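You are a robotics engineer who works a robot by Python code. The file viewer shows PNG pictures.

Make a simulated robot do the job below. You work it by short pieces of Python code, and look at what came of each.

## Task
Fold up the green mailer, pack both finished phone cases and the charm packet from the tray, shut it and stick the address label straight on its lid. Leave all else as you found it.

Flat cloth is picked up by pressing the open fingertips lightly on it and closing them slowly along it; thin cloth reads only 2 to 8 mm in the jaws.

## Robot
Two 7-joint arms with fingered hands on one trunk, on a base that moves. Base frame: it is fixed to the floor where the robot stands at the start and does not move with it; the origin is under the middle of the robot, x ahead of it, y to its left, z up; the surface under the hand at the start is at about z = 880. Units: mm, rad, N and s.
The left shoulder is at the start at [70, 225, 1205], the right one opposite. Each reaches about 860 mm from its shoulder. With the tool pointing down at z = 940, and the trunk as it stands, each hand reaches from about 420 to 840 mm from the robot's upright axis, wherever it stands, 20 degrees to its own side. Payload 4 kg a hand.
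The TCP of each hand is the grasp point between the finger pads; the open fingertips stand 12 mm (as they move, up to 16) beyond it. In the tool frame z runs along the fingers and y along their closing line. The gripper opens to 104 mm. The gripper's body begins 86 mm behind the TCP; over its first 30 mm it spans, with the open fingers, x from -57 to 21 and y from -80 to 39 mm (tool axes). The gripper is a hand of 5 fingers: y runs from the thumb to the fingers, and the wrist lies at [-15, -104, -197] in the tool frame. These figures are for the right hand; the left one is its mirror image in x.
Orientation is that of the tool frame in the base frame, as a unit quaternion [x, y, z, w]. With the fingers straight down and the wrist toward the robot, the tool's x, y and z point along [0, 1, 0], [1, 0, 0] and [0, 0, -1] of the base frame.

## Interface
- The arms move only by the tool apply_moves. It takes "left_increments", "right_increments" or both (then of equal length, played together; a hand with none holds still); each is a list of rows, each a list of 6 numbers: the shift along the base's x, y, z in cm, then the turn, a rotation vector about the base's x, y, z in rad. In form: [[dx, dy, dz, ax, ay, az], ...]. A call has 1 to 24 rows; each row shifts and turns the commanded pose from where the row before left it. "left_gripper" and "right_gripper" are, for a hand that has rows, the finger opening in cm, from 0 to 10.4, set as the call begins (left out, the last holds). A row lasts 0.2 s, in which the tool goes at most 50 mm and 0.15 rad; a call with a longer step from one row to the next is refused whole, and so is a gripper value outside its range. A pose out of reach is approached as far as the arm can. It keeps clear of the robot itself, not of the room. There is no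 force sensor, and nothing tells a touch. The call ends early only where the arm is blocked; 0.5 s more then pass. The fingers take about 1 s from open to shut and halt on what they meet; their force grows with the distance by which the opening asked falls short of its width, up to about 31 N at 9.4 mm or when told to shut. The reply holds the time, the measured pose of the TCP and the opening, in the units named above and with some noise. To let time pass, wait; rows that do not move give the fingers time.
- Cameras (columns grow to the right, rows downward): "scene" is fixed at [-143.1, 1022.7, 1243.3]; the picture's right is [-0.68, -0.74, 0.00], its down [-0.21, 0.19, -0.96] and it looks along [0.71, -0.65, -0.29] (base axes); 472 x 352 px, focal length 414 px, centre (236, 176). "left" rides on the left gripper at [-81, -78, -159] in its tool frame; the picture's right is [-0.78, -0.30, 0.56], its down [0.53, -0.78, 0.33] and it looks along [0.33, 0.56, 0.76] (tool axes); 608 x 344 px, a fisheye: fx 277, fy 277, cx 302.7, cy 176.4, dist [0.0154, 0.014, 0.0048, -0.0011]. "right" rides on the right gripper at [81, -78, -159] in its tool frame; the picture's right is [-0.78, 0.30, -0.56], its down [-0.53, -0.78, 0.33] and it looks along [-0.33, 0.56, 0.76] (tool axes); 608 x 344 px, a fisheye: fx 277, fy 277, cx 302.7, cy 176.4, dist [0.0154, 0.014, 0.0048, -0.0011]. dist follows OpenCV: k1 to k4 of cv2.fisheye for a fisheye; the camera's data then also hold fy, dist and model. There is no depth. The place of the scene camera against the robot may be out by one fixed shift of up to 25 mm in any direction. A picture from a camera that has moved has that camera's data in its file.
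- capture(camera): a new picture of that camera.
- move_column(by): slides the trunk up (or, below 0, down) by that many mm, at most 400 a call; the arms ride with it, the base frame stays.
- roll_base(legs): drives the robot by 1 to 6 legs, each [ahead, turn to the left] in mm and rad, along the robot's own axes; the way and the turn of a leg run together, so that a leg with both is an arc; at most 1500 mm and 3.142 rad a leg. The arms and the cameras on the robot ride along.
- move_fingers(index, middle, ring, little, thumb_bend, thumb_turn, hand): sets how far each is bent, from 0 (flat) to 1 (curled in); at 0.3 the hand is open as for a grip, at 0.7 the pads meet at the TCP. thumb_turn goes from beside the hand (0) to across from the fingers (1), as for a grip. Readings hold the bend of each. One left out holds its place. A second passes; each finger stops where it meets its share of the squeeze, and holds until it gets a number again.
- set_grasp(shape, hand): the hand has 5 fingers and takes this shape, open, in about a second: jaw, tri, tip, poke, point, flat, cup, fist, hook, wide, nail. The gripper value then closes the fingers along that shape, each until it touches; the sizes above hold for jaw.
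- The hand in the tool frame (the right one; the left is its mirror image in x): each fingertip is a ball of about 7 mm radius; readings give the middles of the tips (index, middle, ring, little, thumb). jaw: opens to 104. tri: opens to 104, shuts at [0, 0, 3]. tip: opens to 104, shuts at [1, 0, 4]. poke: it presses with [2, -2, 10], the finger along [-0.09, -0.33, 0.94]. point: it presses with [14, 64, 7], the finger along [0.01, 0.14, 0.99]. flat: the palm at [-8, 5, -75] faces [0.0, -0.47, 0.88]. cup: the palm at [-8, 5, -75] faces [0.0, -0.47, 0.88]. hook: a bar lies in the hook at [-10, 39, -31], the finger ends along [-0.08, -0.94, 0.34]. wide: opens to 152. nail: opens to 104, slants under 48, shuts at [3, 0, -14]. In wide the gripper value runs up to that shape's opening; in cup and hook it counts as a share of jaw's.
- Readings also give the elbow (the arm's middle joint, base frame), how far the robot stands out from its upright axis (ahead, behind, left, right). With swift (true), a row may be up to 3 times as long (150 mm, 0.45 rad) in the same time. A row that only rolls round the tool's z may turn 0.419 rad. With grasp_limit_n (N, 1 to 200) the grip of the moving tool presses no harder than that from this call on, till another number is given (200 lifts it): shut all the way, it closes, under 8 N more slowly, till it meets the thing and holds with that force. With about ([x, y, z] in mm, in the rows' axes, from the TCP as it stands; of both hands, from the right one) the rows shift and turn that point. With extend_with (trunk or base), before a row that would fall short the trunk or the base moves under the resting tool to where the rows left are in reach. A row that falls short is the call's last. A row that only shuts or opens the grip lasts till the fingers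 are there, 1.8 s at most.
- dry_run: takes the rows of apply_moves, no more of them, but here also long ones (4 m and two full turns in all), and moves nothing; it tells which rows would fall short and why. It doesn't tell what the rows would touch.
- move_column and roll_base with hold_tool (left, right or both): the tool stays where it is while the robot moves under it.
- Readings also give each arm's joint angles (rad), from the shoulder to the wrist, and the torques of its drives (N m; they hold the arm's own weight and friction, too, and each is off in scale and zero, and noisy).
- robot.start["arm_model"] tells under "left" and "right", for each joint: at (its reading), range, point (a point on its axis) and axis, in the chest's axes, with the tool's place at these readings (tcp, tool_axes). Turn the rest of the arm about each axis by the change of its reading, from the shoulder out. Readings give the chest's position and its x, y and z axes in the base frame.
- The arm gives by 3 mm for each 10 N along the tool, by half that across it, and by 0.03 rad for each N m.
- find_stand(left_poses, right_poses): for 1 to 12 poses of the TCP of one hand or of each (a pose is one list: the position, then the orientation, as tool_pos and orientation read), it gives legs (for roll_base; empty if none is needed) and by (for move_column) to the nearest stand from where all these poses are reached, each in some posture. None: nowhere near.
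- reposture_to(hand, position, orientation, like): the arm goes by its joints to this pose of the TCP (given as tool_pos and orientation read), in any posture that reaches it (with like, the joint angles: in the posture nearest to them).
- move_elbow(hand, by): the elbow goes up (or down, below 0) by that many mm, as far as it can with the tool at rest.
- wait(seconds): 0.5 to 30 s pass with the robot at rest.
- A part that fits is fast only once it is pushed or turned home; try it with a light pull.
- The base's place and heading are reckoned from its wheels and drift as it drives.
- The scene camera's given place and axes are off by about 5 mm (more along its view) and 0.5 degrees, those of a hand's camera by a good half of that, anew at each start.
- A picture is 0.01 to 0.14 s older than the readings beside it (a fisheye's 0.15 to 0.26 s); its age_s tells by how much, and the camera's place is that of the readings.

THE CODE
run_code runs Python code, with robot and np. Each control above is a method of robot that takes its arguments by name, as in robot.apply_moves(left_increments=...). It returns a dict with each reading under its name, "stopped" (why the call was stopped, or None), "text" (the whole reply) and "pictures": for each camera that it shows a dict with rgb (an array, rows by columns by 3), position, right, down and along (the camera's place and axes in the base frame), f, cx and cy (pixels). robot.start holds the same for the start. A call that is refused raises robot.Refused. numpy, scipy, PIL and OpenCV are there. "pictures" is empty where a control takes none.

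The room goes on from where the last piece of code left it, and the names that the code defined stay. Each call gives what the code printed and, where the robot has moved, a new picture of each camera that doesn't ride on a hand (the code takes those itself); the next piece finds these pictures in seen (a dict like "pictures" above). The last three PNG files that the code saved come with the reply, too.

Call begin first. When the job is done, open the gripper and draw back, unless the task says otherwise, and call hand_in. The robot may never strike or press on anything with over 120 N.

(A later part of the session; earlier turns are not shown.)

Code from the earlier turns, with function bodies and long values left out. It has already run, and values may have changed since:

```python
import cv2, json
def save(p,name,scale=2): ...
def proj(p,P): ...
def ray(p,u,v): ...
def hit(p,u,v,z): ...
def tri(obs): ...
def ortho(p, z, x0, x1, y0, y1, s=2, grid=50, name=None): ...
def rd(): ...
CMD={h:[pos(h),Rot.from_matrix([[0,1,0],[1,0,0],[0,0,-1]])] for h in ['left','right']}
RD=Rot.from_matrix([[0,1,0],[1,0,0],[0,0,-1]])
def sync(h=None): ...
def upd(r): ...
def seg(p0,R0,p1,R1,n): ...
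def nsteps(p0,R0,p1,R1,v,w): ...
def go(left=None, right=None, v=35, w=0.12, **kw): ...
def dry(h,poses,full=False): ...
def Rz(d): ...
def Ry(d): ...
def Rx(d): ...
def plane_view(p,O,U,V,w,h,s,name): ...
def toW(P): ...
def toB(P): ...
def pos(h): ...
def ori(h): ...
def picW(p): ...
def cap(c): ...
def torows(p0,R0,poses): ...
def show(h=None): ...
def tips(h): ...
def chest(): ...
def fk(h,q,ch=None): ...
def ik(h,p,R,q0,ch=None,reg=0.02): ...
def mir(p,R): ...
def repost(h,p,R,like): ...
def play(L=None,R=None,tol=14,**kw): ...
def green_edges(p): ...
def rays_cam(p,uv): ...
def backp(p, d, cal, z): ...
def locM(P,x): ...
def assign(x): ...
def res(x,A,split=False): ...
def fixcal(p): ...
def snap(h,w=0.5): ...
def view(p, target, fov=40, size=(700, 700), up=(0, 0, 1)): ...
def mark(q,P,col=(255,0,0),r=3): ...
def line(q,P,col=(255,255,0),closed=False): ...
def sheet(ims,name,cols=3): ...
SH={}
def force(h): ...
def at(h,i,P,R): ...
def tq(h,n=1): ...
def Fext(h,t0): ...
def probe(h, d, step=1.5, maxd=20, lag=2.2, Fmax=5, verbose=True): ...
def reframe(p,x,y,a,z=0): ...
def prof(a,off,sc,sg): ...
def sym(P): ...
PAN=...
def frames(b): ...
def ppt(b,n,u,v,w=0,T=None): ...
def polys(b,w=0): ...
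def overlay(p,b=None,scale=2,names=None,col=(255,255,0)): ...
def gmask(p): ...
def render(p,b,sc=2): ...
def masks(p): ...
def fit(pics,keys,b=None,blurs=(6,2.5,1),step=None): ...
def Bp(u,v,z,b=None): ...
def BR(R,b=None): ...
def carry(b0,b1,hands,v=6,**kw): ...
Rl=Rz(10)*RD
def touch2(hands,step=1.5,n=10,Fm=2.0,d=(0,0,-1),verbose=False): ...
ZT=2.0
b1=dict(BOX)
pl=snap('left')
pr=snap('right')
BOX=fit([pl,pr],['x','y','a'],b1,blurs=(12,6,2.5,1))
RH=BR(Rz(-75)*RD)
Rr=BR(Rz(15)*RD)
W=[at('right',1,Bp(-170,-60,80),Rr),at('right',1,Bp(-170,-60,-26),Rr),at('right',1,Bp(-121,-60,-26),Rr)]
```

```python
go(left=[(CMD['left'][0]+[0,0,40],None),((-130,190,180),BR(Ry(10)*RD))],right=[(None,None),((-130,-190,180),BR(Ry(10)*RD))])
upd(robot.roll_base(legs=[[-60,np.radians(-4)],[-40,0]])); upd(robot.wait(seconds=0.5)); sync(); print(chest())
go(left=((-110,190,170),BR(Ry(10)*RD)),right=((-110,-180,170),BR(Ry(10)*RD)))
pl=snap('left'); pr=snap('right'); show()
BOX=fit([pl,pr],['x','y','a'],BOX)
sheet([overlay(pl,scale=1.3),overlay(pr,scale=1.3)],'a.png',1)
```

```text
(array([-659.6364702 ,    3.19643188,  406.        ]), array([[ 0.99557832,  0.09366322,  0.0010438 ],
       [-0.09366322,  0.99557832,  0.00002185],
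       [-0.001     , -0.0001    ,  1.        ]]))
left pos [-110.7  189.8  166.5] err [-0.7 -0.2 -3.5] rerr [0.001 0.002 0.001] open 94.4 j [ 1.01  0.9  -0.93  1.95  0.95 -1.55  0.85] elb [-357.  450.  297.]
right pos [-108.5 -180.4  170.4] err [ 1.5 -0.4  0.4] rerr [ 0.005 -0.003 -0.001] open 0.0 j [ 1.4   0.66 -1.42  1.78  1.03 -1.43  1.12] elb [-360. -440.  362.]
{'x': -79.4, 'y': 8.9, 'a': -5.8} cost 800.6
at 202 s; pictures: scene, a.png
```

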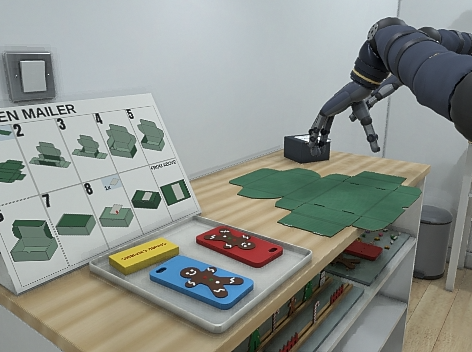

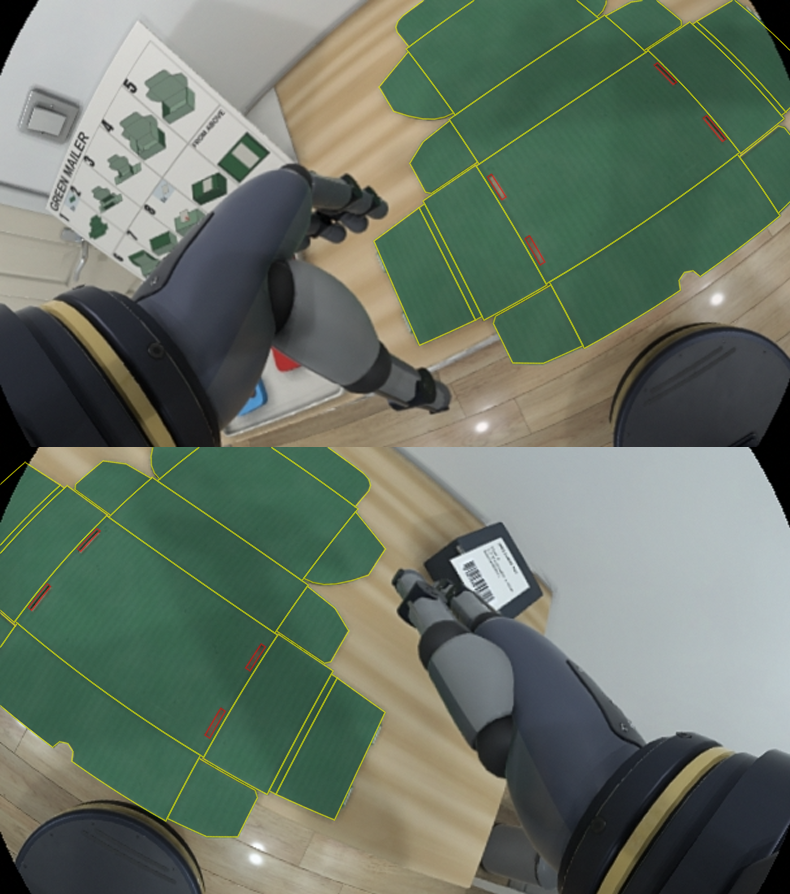

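```python
upd(robot.set_grasp(shape='jaw',hand='left'))
RH=BR(Rz(-75)*RD)
go(left=(Bp(5,45,100),RH))
go(left=(Bp(5,45,20),RH))
touch2(('left',),step=2,Fm=9,verbose=False); show('left')
Rr=BR(Rz(15)*RD)
W=[at('right',1,Bp(-170,-60,70),Rr),at('right',1,Bp(-170,-60,-26),Rr),at('right',1,Bp(-121,-60,-26),Rr)]
r=dry('right',W)
if 'every row' in r['text']:
    go(right=W[:2]); go(right=W[2],v=12); show()
    pl=snap('left'); pr=snap('right')
    sheet([overlay(pl,scale=1.3),overlay(pr,scale=1.3)],'a.png',1)
```

```text
left contact: tips [15.  12.7 17.4 36.1 13.5] err [ 0.7 -0.3  5.6] F [-1.4  1.9 10.1]
left pos [-69.2  52.8  15.6] err [ 0.7 -0.3  5.6] rerr [-0.02  -0.007  0.002] open 95.0 j [ 0.9   0.53 -1.04  1.28  1.47 -1.05 -0.85] elb [-317.  350.  230.]
every row is in reach
right fingertips at the last pose, as now bent (base frame): [[276.0, 64.0, 864.0], [292.0, 46.0, 855.0], [297.0, 24.0, 864.0], [285.0, -5.0, 875.0], [228.0, 73.0, 887.0]]
left pos [-69.5  53.   14.2] err [ 0.4 -0.1  4.2] rerr [-0.02  -0.005  0.005] open 94.7 j [ 0.9   0.52 -1.04  1.28  1.46 -1.05 -0.85] elb [-320.  350.  231.]
right pos [-309.6  -43.8  -37.1] err [-0.4  0.7  2.6] rerr [ 0.003  0.003 -0.001] open 0.0 j [ 0.99  0.45 -1.92  2.1   0.14 -1.42  1.7 ] elb [-373. -375.  234.]
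at 226 s; pictures: scene, a.png
```

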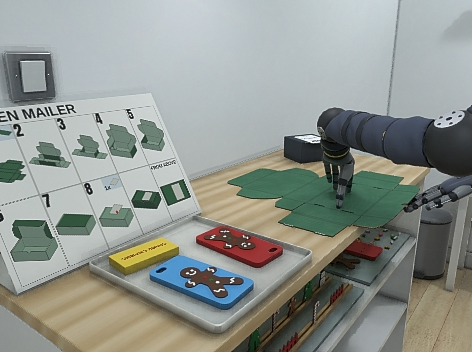

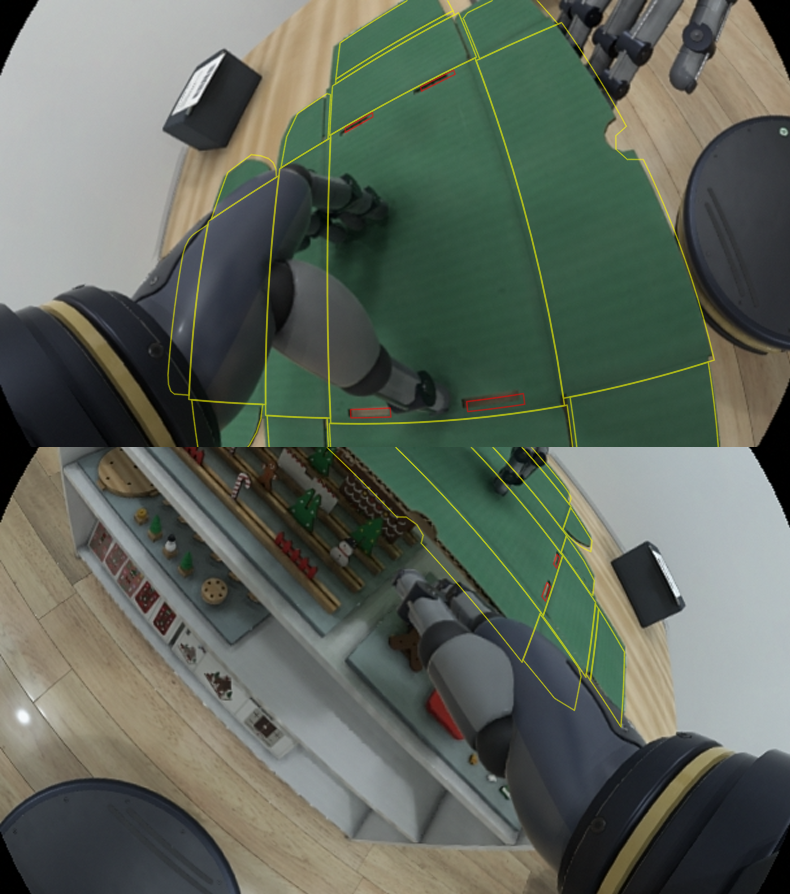

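```python
def fpath(th,rho=52,v=-60,off=8.5):
    t=np.radians(th); return Bp(-68.8-rho*np.cos(t)-off*np.sin(t),v,1.8+rho*np.sin(t)-off*np.cos(t))
tipF=np.array(rd()['right_fingertips'][1])
t0=tq('right')
for th in (0,15,30,45,60):
    go(right=at('right',tipF,fpath(th),Rr),v=8); upd(robot.wait(seconds=0.5))
    print(th,Fext('right',t0).round(1),(pos('right')-CMD['right'][0]).round(1),rd()['right_fingertips'][1])
pl=snap('left'); b=dict(BOX,F=60); b=fit([pl],['F'],b); o1=overlay(pl,b,scale=1.3)
go(right=[at('right',tipF,fpath(40,52,off=15),Rr),at('right',tipF,Bp(-175,-60,30),Rr)],v=10)
pl=snap('left',1.0); pr=snap('right'); b=fit([pl,pr],['F'],dict(BOX,F=35),blurs=(12,6,2.5,1))
sheet([o1,overlay(pl,b,scale=1.3),overlay(pr,b,scale=1.3)],'a.png',2)
```

```text
0 [-0.3 -0.4 -0.8] [-2.5  0.8  2.6] [-10.8, 102.6, -15.4]
15 [-0.   0.2 -1.8] [-1.6 -0.2  1.7] [-11.3, 100.7, -12.6]
30 [-0.3  0.1 -1.7] [-1.5 -0.2  2. ] [-10.9, 102.7, -14.3]
45 [-1.2  0.5 -1.8] [-1.2  0.1  0.8] [-10.9, 102.7, -14.3]
60 [-1.2 -0.2 -1.3] [-1.5  1.2  1.7] [-10.9, 102.7, -14.3]
{'F': 65.2} cost 1164.8
{'F': 43.6} cost 2313.8
at 242 s; pictures: scene, a.png
```

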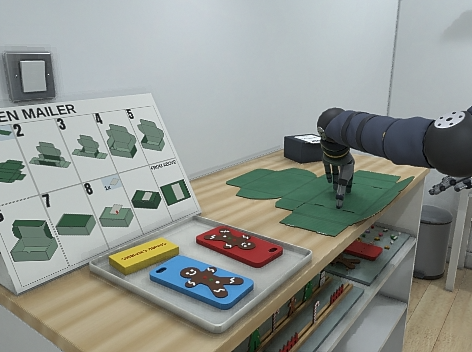

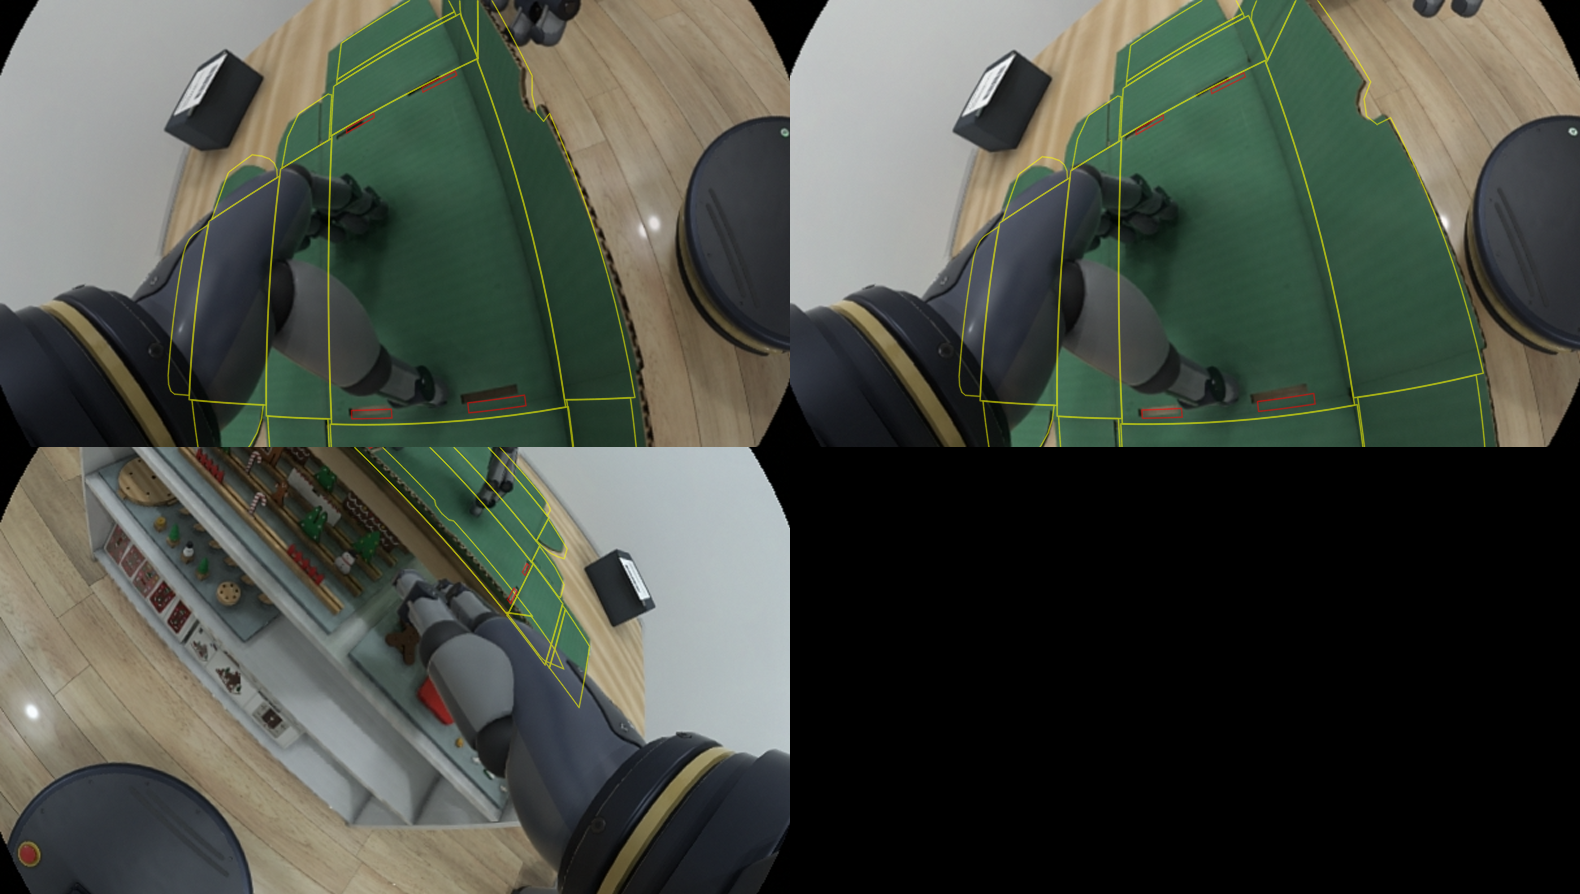

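```python
BOX=fit([pl,pr],['x','y','a','F'],b)
Rr=BR(Rz(15)*RD)
go(right=[at('right',tipF,fpath(30,52,off=15),Rr)],v=12)
t0=tq('right')
for th in (45,60,75,90,100,108,114):
    go(right=at('right',tipF,fpath(th,54,v=-55),Rr),v=8); upd(robot.wait(seconds=0.5))
    print(th,Fext('right',t0).round(1),(pos('right')-CMD['right'][0]).round(1),rd()['right_fingertips'][1])
pl=snap('left'); pr=snap('right'); b=dict(BOX,F=112); b=fit([pl,pr],['x','y','a','F'],b); o1=overlay(pl,b,scale=1.3);o2=overlay(pr,b,scale=1.3)
go(right=[at('right',tipF,Bp(-110,-55,60),Rr),at('right',tipF,Bp(-110,-55,100),Rr)],v=12)
pl=snap('left',1.0); pr=snap('right'); b=fit([pl,pr],['x','y','a','F'],dict(b,F=90),blurs=(12,6,2.5,1))
sheet([o1,o2,overlay(pl,b,scale=1.3),overlay(pr,b,scale=1.3)],'a.png',2)
```

```text
{'x': -72.4, 'y': 6.4, 'a': -3.0, 'F': 36.1} cost 1173.1
45 [-2.1 -0.3 -3.4] [-1.4  0.4  1.7] [-10.9, 102.7, -14.3]
60 [-2.9  1.  -4.7] [-1.5 -2.7  0.2] [-10.9, 102.7, -14.3]
75 [-3.5  0.7 -5. ] [-2.8 -1.  -0.7] [-10.9, 102.7, -14.3]
90 [-4.   1.  -3.5] [-1.8  0.  -0.1] [-10.9, 102.7, -14.3]
100 [-4.2  0.  -4.3] [-2.7 -1.7 -0.8] [-9.9, 104.5, -19.6]
108 [-4.7  1.3 -2.8] [-3.5 -1.3  2. ] [-10.3, 105.3, -18.8]
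114 [-4.4  0.9 -1.8] [-2.9 -2.7  2. ] [-10.8, 106.0, -17.9]
{'x': -67.0, 'y': 6.6, 'a': 0.1, 'F': 103.7} cost 1182.8
{'x': -66.8, 'y': 6.0, 'a': 0.2, 'F': 89.3} cost 773.4
at 265 s; pictures: scene, a.png
```

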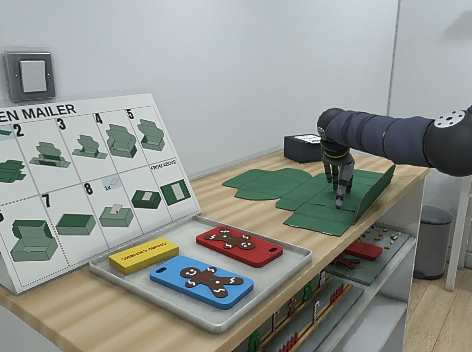

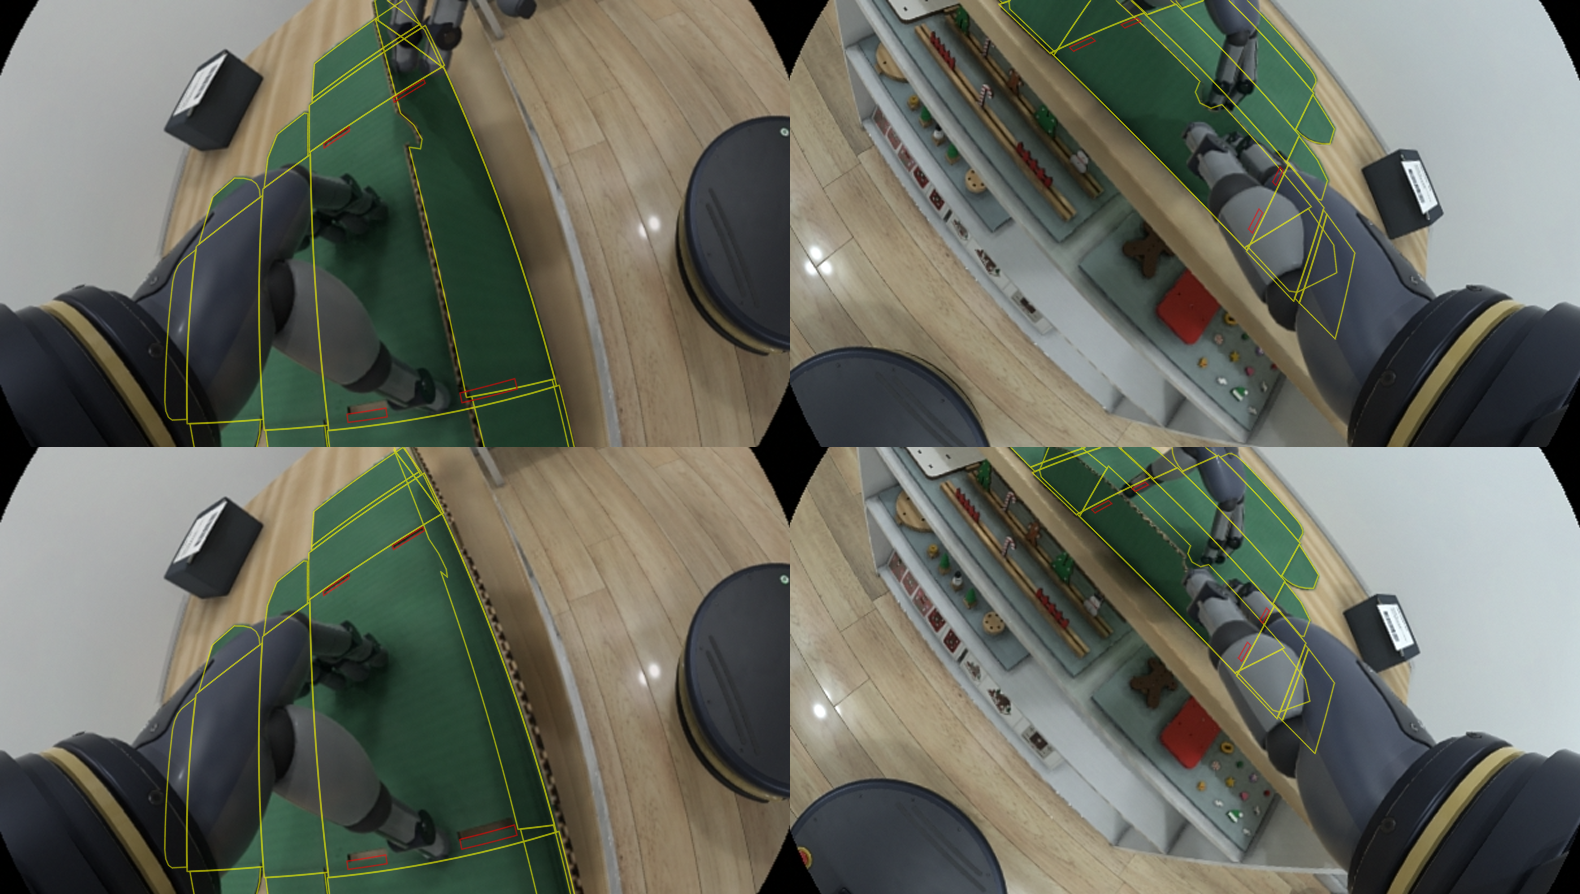

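```python
EDGE={'F':[((-136.8,v),(1,0)) for v in list(range(-105,-14,5))+list(range(15,106,5))],
      'tuck':[((332.5,v),(-1,0)) for v in range(-75,76,5)],
      'lid':[((u,s*160.5),(0,-s)) for u in range(198,243,4) for s in (1,-1)]}
for s,n in ((1,'L'),(-1,'R')):
    for k,sg in (('eF',-1),('eB',1)):
        EDGE[k+n]=[((sg*u,s*174.5),(0,-s)) for u in range(80,118,3)]+[((sg*(134-(v-110)*2.5/39),s*v),(-sg,0)) for v in range(125,149,3)]+[((sg*(131.5-(v-149)*13/25.5),s*v),(-sg*0.9,-s*0.45)) for v in range(150,174,3)]
    EDGE['I'+n]=[((u,s*253.2),(0,-s)) for u in list(range(-18,19,3))+[-61,-58,-55,55,58,61]]+[((t*(66-(v-189)*3/64),s*v),(-t,0)) for v in range(205,252,4) for t in (1,-1)]
    EDGE['S'+n]=[((t*70,s*v),(-t,0)) for v in range(130,181,3) for t in (1,-1)]
    EDGE['D'+n]=[((u,s*160.5),(0,-s)) for u in range(198,243,3)]+[((263.5-(v-102)/3,s*v),(-0.95,-s*0.3)) for v in range(120,160,3)]
def samp(g,uv):
    uv=uv.astype(np.float32); ok=(uv[:,0]>1)&(uv[:,0]<g.shape[1]-2)&(uv[:,1]>1)&(uv[:,1]<g.shape[0]-2)
    return cv2.remap(g,uv[None,:,0],uv[None,:,1],cv2.INTER_LINEAR)[0],ok
def scan(pics,key,lo,hi,b=None,edge=None,top=3):
    b=dict(b or BOX); en=edge or key
    E_=np.array([[*e[0],0] for e in EDGE[en]],float); N_=np.array([[*e[1],0] for e in EDGE[en]],float)
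    G=[gmask(p) for p in pics]; ths=np.arange(lo,hi+.1,0.5); S=[]
    for th in ths:
        b[key]=th; R,t=frames(b)[en]; s=[]
        for p,g in zip(pics,G):
            # the face toward the camera, against the cut edge or what lies behind it
            w=np.sign((R.T@(p['position']-t))[2])*1.5
            a,ok=samp(g,proj(p,(E_+N_*2.5+[0,0,w])@R.T+t)); c,ok2=samp(g,proj(p,(E_-N_*1.0+[0,0,0])@R.T+t))
            s.append(((a-c)*ok*ok2).mean())
        S.append(s)
    S=np.array(S); out=[]
    for j in range(len(pics)): k=S[:,j].argmax(); out.append((float(ths[k]),round(float(S[k,j]),2)))
    k=S.sum(1).argmax(); print(key,'per view',out,'joint',ths[k]); return float(ths[k])
b['F']=scan([pl,pr],'F',50,120,b); BOX=b
sheet([overlay(pl,b,scale=1.3),overlay(pr,b,scale=1.3)],'a.png',2)
```

```text
F per view [(80.0, 0.8), (76.5, 0.41)] joint 80.0
at 265 s; pictures: a.png
```

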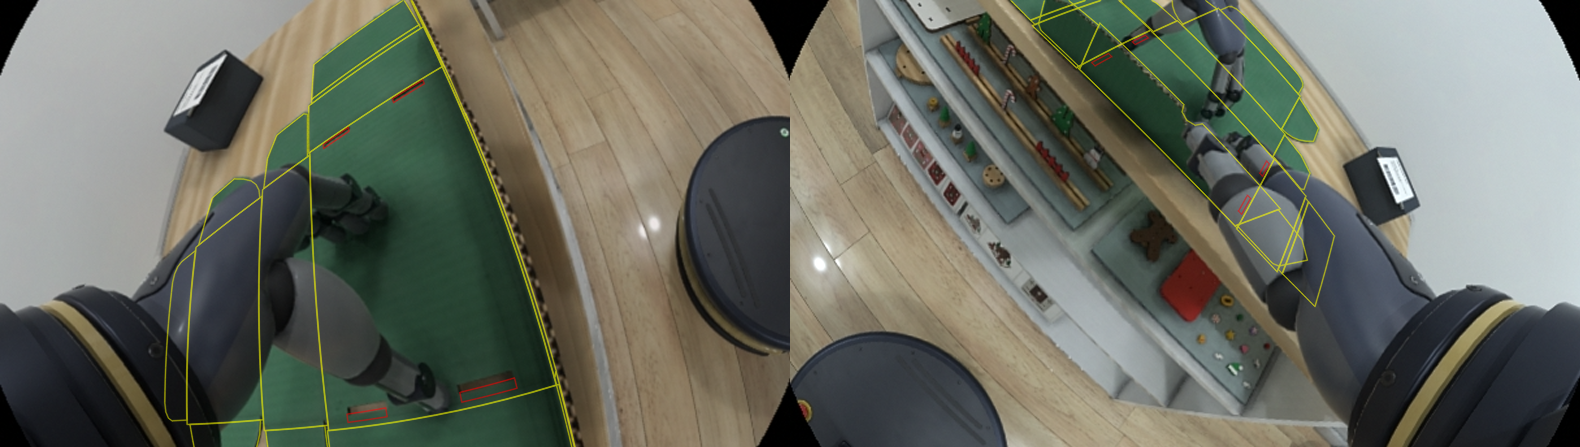

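```python
def toBox(P,b=None):
    b=b or BOX; return Rz(-b['a']).apply(np.asarray(P,float)-np.array([b['x'],b['y'],ZT]))
print(toBox(tips('left')).round())
go(left=(CMD['left'][0]+[0,0,25],None))
upd(robot.set_grasp(shape='jaw',hand='left'))
RH=BR(Rz(-80)*RD)
go(left=(Bp(15,30,25),RH))
pl=snap('left'); BOX=fit([pl],['x','y','a'],BOX); scan([pl],'F',50,120)
go(left=(Bp(15,30,17),RH))
touch2(('left',),step=2,Fm=12,verbose=False); show('left'); print(toBox(tips('left')).round())
Rr=BR(Rz(20)*RD); tipF=np.array([-11,105.6,-19.7])
go(right=[at('right',tipF,Bp(-110,25,100),Rr),at('right',tipF,Bp(-105,25,52),Rr)],v=15)
for th in (85,100,108,113):
    go(right=at('right',tipF,fpath(th,54,v=25),Rr),v=8); 
    pl=snap('left'); print(th,toBox(tips('right')[1]).round(1),fpath(th,54,v=25).round(1)); b=fit([pl],['x','y','a'],dict(BOX,F=th),blurs=(2.5,1)); b['F']=scan([pl],'F',70,130,b)
o1=overlay(pl,b,scale=1.3); sheet([o1],'a.png',1)
```

```text
[[  3. -12.  12.]
 [ 19.  -9.  12.]
 [ 36.  -8.  14.]
 [ 51.  -1.  33.]
 [-11. 106.  10.]]
{'x': -65.5, 'y': 3.9, 'a': 0.3} cost 308.0
F per view [(79.0, 0.97)] joint 79.0
left contact: tips [14.4 12.5 17.  35.9 12.3] err [1.  1.1 9.7] F [-0.7  6.1 17.1]
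left pos [-49.7  35.2  14.7] err [1.  1.1 9.7] rerr [-0.025 -0.015  0.007] open 91.8 j [ 0.93  0.44 -1.03  1.16  1.45 -1.04 -0.87] elb [-307.  325.  228.]
[[ 21. -27.  12.]
 [ 38. -26.  11.]
 [ 54. -23.  15.]
 [ 69. -16.  34.]
 [  6.  87.  10.]]
85 [-87.6  25.   52.5] [-147.6   28.5   56.9]
{'x': -65.7, 'y': 3.0, 'a': 0.6} cost 317.1
F per view [(84.0, 0.88)] joint 84.0
100 [-67.3  25.9  60.7] [-133.4   28.6   58.5]
{'x': -66.5, 'y': 4.6, 'a': 0.3} cost 1153.6
F per view [(102.0, 1.0)] joint 102.0
108 [-64.2  24.6  54.5] [-125.8   28.6   57.8]
{'x': -66.5, 'y': 5.4, 'a': 0.2} cost 973.5
F per view [(107.0, 1.0)] joint 107.0
113 [-57.9  25.3  55.9] [-121.2   28.6   56.8]
{'x': -66.5, 'y': 4.4, 'a': 0.2} cost 805.7
F per view [(112.0, 0.99)] joint 112.0
at 291 s; pictures: scene, a.png
```

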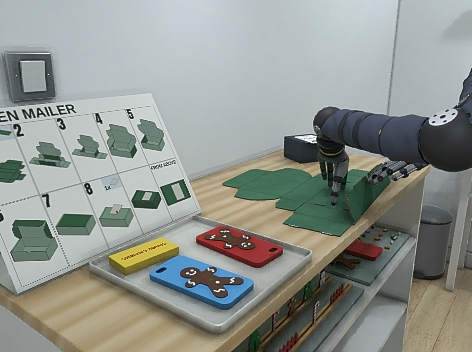

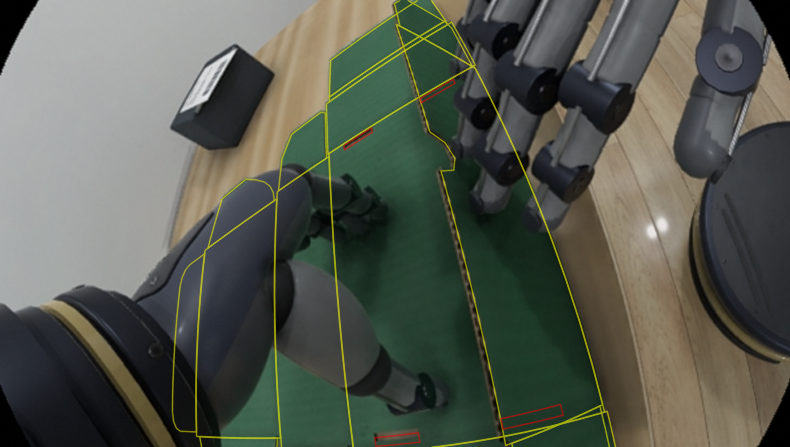

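```python
go(right=at('right',tipF,fpath(116,54,v=25),Rr),v=8); pl=snap('left'); scan([pl],'F',70,130,b)
go(right=[at('right',tipF,fpath(90,54,v=25),Rr),at('right',tipF,Bp(-120,10,58),Rr)],v=10)
for w in (0.5,5,20):
    pl=snap('left',w); b['F']=scan([pl],'F',70,130,b)
BOX=b; sheet([overlay(pl,b,scale=1.3)],'a.png',1)
```

```text
F per view [(115.0, 0.99)] joint 115.0
F per view [(85.0, 0.54)] joint 85.0
F per view [(87.0, 0.48)] joint 87.0
F per view [(86.0, 0.53)] joint 86.0
at 324 s; pictures: scene, a.png
```

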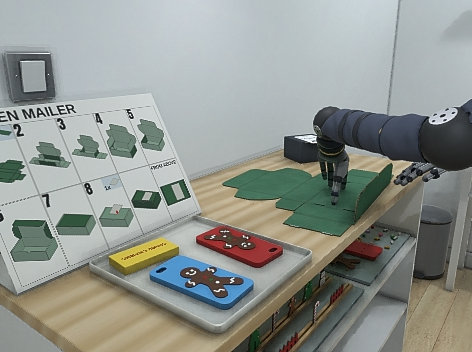

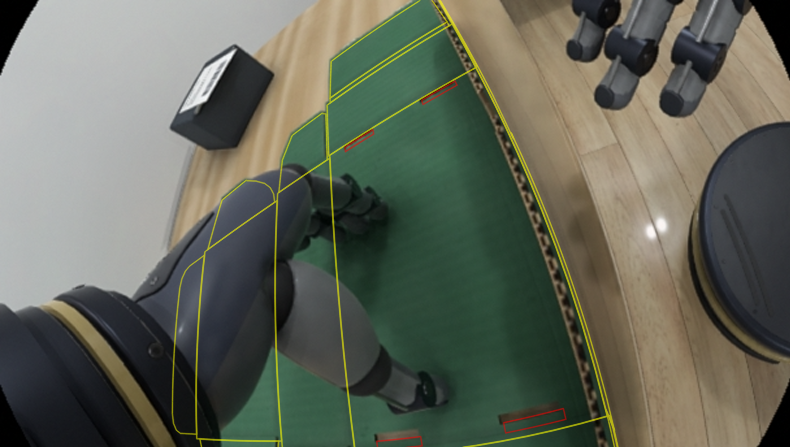

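```python
BOX['F']=88
go(left=[(CMD['left'][0]+[0,0,110],None),(Bp(-20,200,140),BR(RD))],right=[(CMD['right'][0]+[0,-40,80],None),(Bp(-60,-200,140),BR(RD))])
for h in ('left','right'): upd(robot.set_grasp(shape='point',hand=h))
def pull_flaps(x,a,y=None):
    global BOX
    Rr=BR(Rz(-10)*RD); Rl=BR(Rz(10)*RD)
    go(left=at('left',0,Bp(82,208,100),Rl),right=at('right',0,Bp(82,-208,100),Rr))
    pl=snap('left'); pr=snap('right'); BOX=fit([pl,pr],['x','y','a'],BOX)
    go(left=at('left',0,Bp(82,208,14),Rl),right=at('right',0,Bp(82,-208,14),Rr))
    touch2(('left','right'),Fm=2.5)
    go(left=(CMD['left'][0]+[0,0,1.5],None),right=(CMD['right'][0]+[0,0,1.5],None))
    d=Rz(BOX['a']).apply([-10.5,0,0])
    go(left=(CMD['left'][0]+d,None),right=(CMD['right'][0]+d,None),v=5)
    b1=dict(BOX,x=x,a=a,y=BOX['y'] if y is None else y)
    carry(BOX,b1,('left','right'),v=7)
    go(left=(CMD['left'][0]+[8,0,110],None),right=(CMD['right'][0]+[8,0,110],None))
    pl=snap('left'); pr=snap('right'); show()
    BOX=fit([pl,pr],['x','y','a'],b1,blurs=(12,6,2.5,1)); scan([pl,pr],'F',70,110)
    return pl,pr
pl,pr=pull_flaps(-126,-5.5,8)
sheet([overlay(pl,scale=1.3),overlay(pr,scale=1.3)],'a.png',2)
```

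```text
{'x': -65.8, 'y': 2.7, 'a': 0.3} cost 1005.5
left contact: tips [ 7.3 63.4 70.1 73.6 33.7] err [ 2.1 -0.3  2. ] F [ 0.9 -0.2  5. ]
right contact: tips [ 8.8 63.9 69.5 74.3 34. ] err [-1.7 -0.5  3.8] F [2.2 0.3 3. ]
left pos [-93.3 217.8 114.6] err [-2.2  0.3 -1.5] rerr [ 0.001 -0.002 -0.003] open 96.0 j [ 0.8   0.96 -0.92  1.99  0.63 -1.38  1.04] elb [-391.  466.  272.]
right pos [-132.2 -205.8  117.1] err [-1.2 -2.9  2.2] rerr [ 0.001  0.003 -0.004] open 95.8 j [ 1.35  0.76 -1.6   1.97  0.7  -1.39  1.5 ] elb [-386. -462.  353.]
{'x': -127.0, 'y': 9.7, 'a': -5.7} cost 899.9
F per view [(87.5, 0.45), (87.0, 0.42)] joint 87.0
at 352 s; pictures: scene, a.png
```

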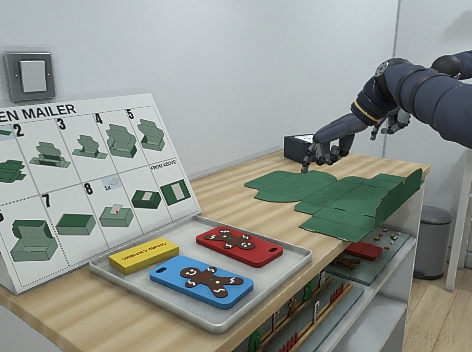

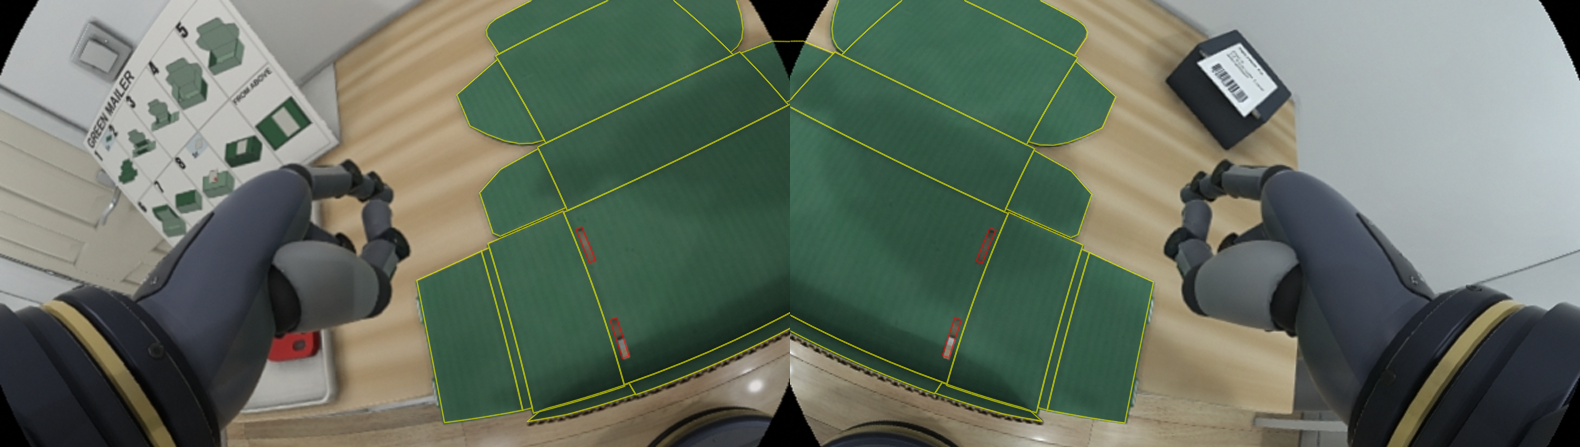

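```python
MCP=np.array([[8,32,-82],[-11,37,-86],[-29,33,-84],[-46,24,-82]],float); FL=[86,95.5,88,70]
def chain(a,b,Ls,sgn,k=0.7):
    # planar chain in (y,z) from a to b
    d=b-a; D=np.hypot(d[1],d[2]); Ls=np.array(Ls,float); best=None
    for t in np.linspace(0,1.9,96):
        an=np.array([0,t,t*(1+k)])*sgn; e=np.array([(Ls*np.cos(an)).sum(),(Ls*np.sin(an)).sum()])
        if best is None or abs(np.hypot(*e)-D)<best[0]: best=(abs(np.hypot(*e)-D),an,e)
    an=best[1]+np.arctan2(d[2],d[1])-np.arctan2(best[2][1],best[2][0]); P=[a]
    for j in range(2):
        fr=Ls[:j+1].sum()/Ls.sum()
        P.append(np.array([a[0]+d[0]*fr,P[-1][1]+Ls[j]*np.cos(an[j]),P[-1][2]+Ls[j]*np.sin(an[j])]))
    return P+[b]
def hand_spheres(h,tp=None):
    T=np.array(tp if tp is not None else rd()[h+'_fingertips'],float).copy()
    if h=='left': T[:,0]*=-1
    S=[];N=[]
    def caps(a,b,r0,r1,nm):
        n=max(2,int(np.linalg.norm(np.array(b)-a)/(0.7*min(r0,r1)))+1)
        for t in np.linspace(0,1,n): S.append([*(np.array(a)*(1-t)+np.array(b)*t),r0*(1-t)+r1*t]); N.append(nm)
    for i,nm in enumerate(['index','middle','ring','little']):
        P=chain(MCP[i],T[i],np.array([0.53,0.28,0.19])*FL[i],1)
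        caps(P[0],P[1],10,9,nm+'1');caps(P[1],P[2],9,8,nm+'2');caps(P[2],P[3],8,6.5,nm+'3')
        caps(MCP[i],[MCP[i][0]*0.6-6,-40,-125],12,18,'palm')
    C=np.array([8,-31,-98.])
    if T[4][0]>30: P=[C,C+(T[4]-C)*0.42,C+(T[4]-C)*0.77,T[4]]
    else: P=chain(C,T[4],[46,35,24],-1,1.3)
    caps(P[0],P[1],16,12,'thumb1');caps(P[1],P[2],9,8.5,'thumb2');caps(P[2],P[3],8.5,7,'thumb3')
    caps([-15,-68,-150],[-15,-104,-197],42,48,'cuff'); caps([86,-84,-168],[30,-84,-170],24,16,'cam')
    S=np.array(S)
    if h=='left': S[:,0]*=-1
    return S,np.array(N)
def polyd(P2,poly):
    a=poly; b=np.roll(poly,-1,0); e=b-a; L=(e**2).sum(1)+1e-9
    t=np.clip(((P2[:,None]-a)*e).sum(-1)/L,0,1); d=np.linalg.norm(P2[:,None]-a-t[...,None]*e,axis=-1).min(1)
    y=P2[:,1:2]; x=P2[:,0:1]
    ins=(((a[:,1]>y)!=(b[:,1]>y))&(x<(b[:,0]-a[:,0])*(y-a[:,1])/(b[:,1]-a[:,1]+1e-12)+a[:,0])).sum(1)%2==1
    return np.where(ins,0,d)
def clear(h,pose,b=None,tp=None,lim=12,hs=None,pr=True):
    S,N=hs or hand_spheres(h,tp); C=pose[1].apply(S[:,:3])+pose[0]; T=frames(b or BOX); out=[]
    for n in PAN:
        Q=(C-T[n][1])@T[n][0]; d=np.hypot(polyd(Q[:,:2],np.array(PAN[n][2],float)),Q[:,2])-S[:,3]-1.5
        for nm in set(N[d<lim]): out.append((round(float(d[N==nm].min()),1),n,str(nm)))
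    e=C[:,0]-(-169.5+0.096*C[:,1]); d=np.hypot(np.minimum(e,0),np.maximum(C[:,2]-ZT,0))-S[:,3]
    for nm in set(N[d<lim]): out.append((round(float(d[N==nm].min()),1),'table',str(nm)))
    out.sort()
    if pr: print('  ',h,out[:8])
    return out
def drawhand(q,h,pose=None,tp=None,col=(255,0,255)):
    S,N=hand_spheres(h,tp); pose=pose or (pos(h),ori(h)); C=pose[1].apply(S[:,:3])+pose[0]
    for c,s in zip(C,S):
        u=proj(q,c); 
        if u[0]>-5000: cv2.circle(q['rgb'],(int(u[0]),int(u[1])),int(s[3]*q['f']/np.linalg.norm(c-q['position'])),col,1)
TP={'jaw':[[6.1,58.3,2.8],[-11.2,58.9,4.7],[-28.1,58.9,-0.3],[-42.3,56.5,-18.7],[0.3,-59.0,1.9]],
'shut':[[6.1,3.0,3.5],[-9.5,2.1,2.9],[-27.1,4.1,0.1],[-42.6,4.6,-12.0],[-1.0,-4.1,1.5]],
'poke':[[0.8,0.8,3.3],[-9.0,-4.4,-46.7],[-25.4,-6.8,-54.7],[-36.7,-8.7,-62.8],[6.6,-2.8,-40.8]],
'point':[[13.7,62.0,-0.3],[-10.4,-7.6,-58.1],[-25.2,-9.9,-62.6],[-36.6,-10.2,-66.9],[17.8,31.1,-27.2]],
'flat':[[12.3,95.7,-25.0],[-11.1,105.6,-19.7],[-33.4,96.6,-23.7],[-54.8,74.9,-35.7],[40.5,55.0,-46.2]]}
def tpf(h,k): return np.array(TP[k])*([-1,1,1] if h=='left' else 1)
ims=[]
for key,k in ((('jaw',None),'jaw'),(('point',None),'point'),(('flat',None),'flat')):
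    q=view(SH[key],(-60,0,235),50,(500,500)); drawhand(q,'right',(np.array([-60,0,168.]),RD),tpf('right',k)); ims.append(q)
sheet(ims,'a.png')
def tilted(b,th):
    # back wall flat on the table, tray lifted by th about the back crease
    c=dict(b,B=th+b.get('B',0),pitch=th); t=np.radians(th)
    P=Bp(68.8-68.8*np.cos(t),0,0,b); c['x'],c['y'],c['z']=P[0],P[1],68.8*np.sin(t); return c
RH=BR(Rz(-90)*RD); PH=at('left',0,Bp(102,95,9.5),RH)
dry('left',[PH])
for th in (0,30,50,58): print(th); clear('left',PH,tilted(BOX,th),lim=25)
Rr=BR(Rz(20)*RD)
def lpath(th,v=0,rho=124,off=8.5):
    t=np.radians(th); return Bp(68.8-rho*np.cos(t)-off*np.sin(t),v,1.8+rho*np.sin(t)-off*np.cos(t))
W=[at('right',tipF,Bp(-110,0,70),Rr),at('right',tipF,Bp(-100,0,-24),Rr),at('right',tipF,Bp(-56,0,-24),Rr)]+[at('right',tipF,lpath(t),Rr) for t in (0,20,40,58)]
dry('right',W)
for w,t in zip(W[2:],(0,0,20,40,58)): clear('right',w,tilted(BOX,t),tp=tpf('right','flat'),lim=6)
```

```text
every row is in reach
left fingertips at the last pose, as now bent (base frame): [[441.0, 225.0, 889.0], [453.0, 298.0, 946.0], [467.0, 303.0, 952.0], [479.0, 306.0, 956.0], [431.0, 257.0, 916.0]]
0
   left [(-0.3, 'B', 'index3'), (3.0, 'table', 'index3'), (9.1, 'eBL', 'index3'), (15.2, 'B', 'index2'), (16.8, 'eBL', 'index2'), (18.5, 'table', 'index2')]
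30
   left [(-0.3, 'B', 'index3'), (3.0, 'table', 'index3'), (9.1, 'eBL', 'index3'), (15.2, 'B', 'index2'), (16.8, 'eBL', 'index2'), (18.5, 'table', 'index2')]
50
   left [(-0.3, 'B', 'index3'), (3.0, 'table', 'index3'), (9.1, 'eBL', 'index3'), (15.2, 'B', 'index2'), (16.8, 'eBL', 'index2'), (18.5, 'table', 'index2')]
58
   left [(-0.3, 'B', 'index3'), (3.0, 'table', 'index3'), (9.1, 'eBL', 'index3'), (15.2, 'B', 'index2'), (16.8, 'eBL', 'index2'), (18.5, 'table', 'index2')]
every row is in reach
right fingertips at the last pose, as now bent (base frame): [[301.0, 113.0, 964.0], [252.0, 58.0, 1021.0], [258.0, 43.0, 1026.0], [263.0, 33.0, 1031.0], [271.0, 100.0, 991.0]]
   right [(-5.2, 'F', 'ring2'), (-5.2, 'bot', 'ring2'), (-2.7, 'F', 'little3'), (-2.7, 'bot', 'little3'), (-2.0, 'F', 'middle2'), (-2.0, 'bot', 'middle2'), (-1.6, 'F', 'little2'), (-1.3, 'bot', 'little2')]
   right [(-9.0, 'F', 'ring2'), (-8.5, 'bot', 'middle3'), (-8.4, 'bot', 'ring3'), (-8.0, 'F', 'little3'), (-7.9, 'F', 'middle2'), (-7.1, 'F', 'middle3'), (-6.3, 'F', 'ring3'), (-4.6, 'bot', 'middle2')]
   right [(-8.0, 'bot', 'ring3'), (-7.8, 'F', 'middle2'), (-7.8, 'F', 'middle3'), (-7.8, 'bot', 'middle2'), (-7.8, 'bot', 'middle3'), (-7.3, 'F', 'ring2'), (-7.3, 'F', 'ring3'), (-4.8, 'bot', 'ring2')]
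   right [(-5.6, 'F', 'ring3'), (-5.6, 'bot', 'ring3'), (-3.4, 'F', 'ring2'), (-3.4, 'bot', 'ring2'), (-2.8, 'F', 'middle2'), (-2.8, 'F', 'middle3'), (-2.8, 'bot', 'middle2'), (-2.8, 'bot', 'middle3')]
   right [(-1.0, 'bot', 'ring3'), (-0.9, 'F', 'ring3'), (0.5, 'bot', 'middle3'), (1.3, 'F', 'ring2'), (1.3, 'bot', 'ring2'), (1.4, 'F', 'middle3'), (2.2, 'F', 'middle2'), (2.2, 'bot', 'middle2')]
at 352 s; pictures: scene, a.png
```

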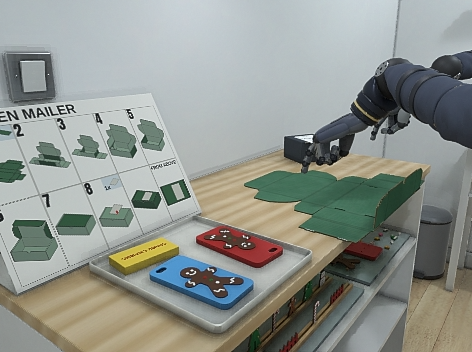

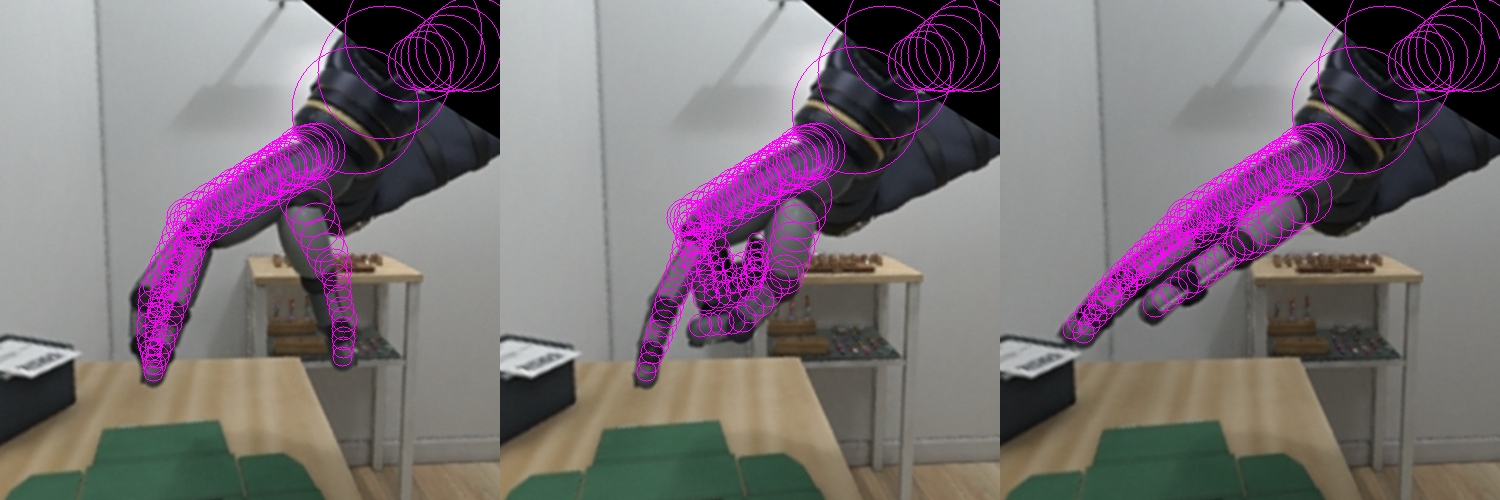

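```python
import inspect
_hs=hand_spheres
def hand_spheres(h,tp=None):
    S,N=_hs(h,tp); m=N=='thumb1'; S[m,1]+=np.linspace(8,3,m.sum()); S[N=='palm',2]+=3; S[N=='palm',3]+=2
    return S,N
upd(robot.set_grasp(shape='flat',hand='right'))
go(left=[(None,BR(Rz(-30)*RD)),at('left',0,Bp(102,95,110),RH)]); go(left=at('left',0,Bp(102,95,18),RH))
touch2(('left',),step=2,Fm=9); show('left'); print(toBox(tips('left')[0]))
Rr=BR(Rz(8)*Ry(-10)*RD)
W=[at('right',tipF,Bp(-110,-20,120),Rr),at('right',tipF,Bp(-100,-10,60),Rr),at('right',tipF,Bp(-95,0,-22),Rr),at('right',tipF,Bp(-58,0,-22),Rr)]
r=dry('right',W+[at('right',tipF,lpath(t,rho=126),Rr) for t in (0,20,40,58)])
if 'every row' in r['text']:
    go(right=W[:3]); go(right=W[3],v=10)
    go(right=[at('right',tipF,lpath(t,rho=126),Rr) for t in (0,10,20,30)],v=8)
    pl=snap('left'); pr=snap('right'); show()
    b=tilted(BOX,30); sheet([overlay(pl,b,scale=1.3),overlay(pr,b,scale=1.3)],'a.png',2)
```

```text
left contact: tips [10.5 66.3 73.1 76.6 36.9] err [-3.   1.   5.2] F [-0.2  1.6  9.4]
left pos [  1.6 155.7   9.5] err [-3.   1.   5.2] rerr [-0.02  -0.     0.003] open 0.2 j [ 1.12  0.32 -0.94  0.43  1.66 -1.39 -1.68] elb [-273.  283.  277.]
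[99.71599002 95.55332481  8.53598439]
every row is in reach
right fingertips at the last pose, as now bent (base frame): [[333.0, 130.0, 989.0], [350.0, 112.0, 985.0], [348.0, 89.0, 988.0], [333.0, 61.0, 996.0], [284.0, 146.0, 1004.0]]
left pos [  4.  153.7   9.9] err [-0.6 -1.   5.6] rerr [-0.024  0.     0.003] open 0.2 j [ 1.12  0.33 -0.99  0.44  1.7  -1.38 -1.67] elb [-271.  283.  278.]
right pos [-275.3   21.1   22. ] err [-3.  -0.   0.3] rerr [ 0.004  0.004 -0.007] open 95.8 j [ 1.05  0.2  -1.87  2.05  0.14 -1.7   1.82] elb [-337. -297.  240.]
at 375 s; pictures: scene, a.png
```

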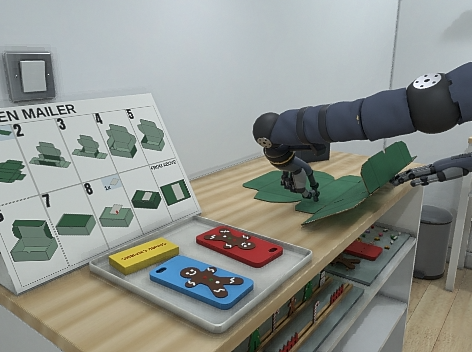

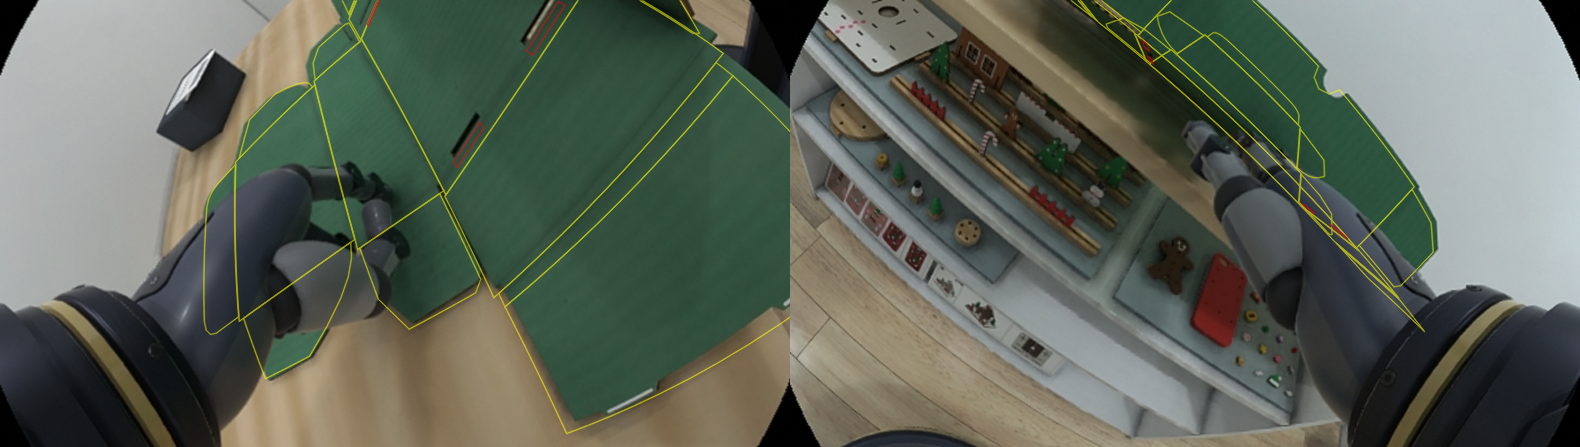

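```python
clear('left',(pos('left'),ori('left')),tilted(BOX,62),lim=40)
go(right=[at('right',tipF,lpath(t,rho=126),Rr) for t in (40,50,56,62)],v=8)
pl=snap('left'); pr=snap('right'); sc=snap('scene'); show()
b=tilted(BOX,62); o=[overlay(pl,b,scale=1.3),overlay(pr,b,scale=1.3)]
go(right=[at('right',tipF,lpath(t,rho=126),Rr) for t in (50,40,30,20,12)],v=8)
pl=snap('left'); pr=snap('right')
b=tilted(BOX,26); sheet(o+[overlay(pl,b,scale=1.3),overlay(pr,b,scale=1.3)],'a.png',2); save(sc,'b.png',1.5)
```

```text
left [(-0.6, 'B', 'index3'), (2.7, 'table', 'index3'), (10.1, 'eBL', 'index3'), (14.6, 'B', 'index2'), (16.6, 'eBL', 'index2'), (17.9, 'table', 'index2'), (25.1, 'eBL', 'thumb3'), (25.3, 'eBL', 'thumb2')]
left pos [  3.5 152.3   9.3] err [-1.1 -2.4  5. ] rerr [-0.022  0.     0.003] open 0.0 j [ 1.12  0.33 -0.99  0.44  1.7  -1.38 -1.67] elb [-271.  285.  277.]
right pos [-228.6   15.4   73.5] err [-2.8 -1.1  0.2] rerr [ 0.003  0.001 -0.004] open 95.8 j [ 1.15  0.23 -1.74  2.05  0.28 -1.66  1.71] elb [-320. -313.  269.]
at 384 s; pictures: scene, a.png, b.png
```

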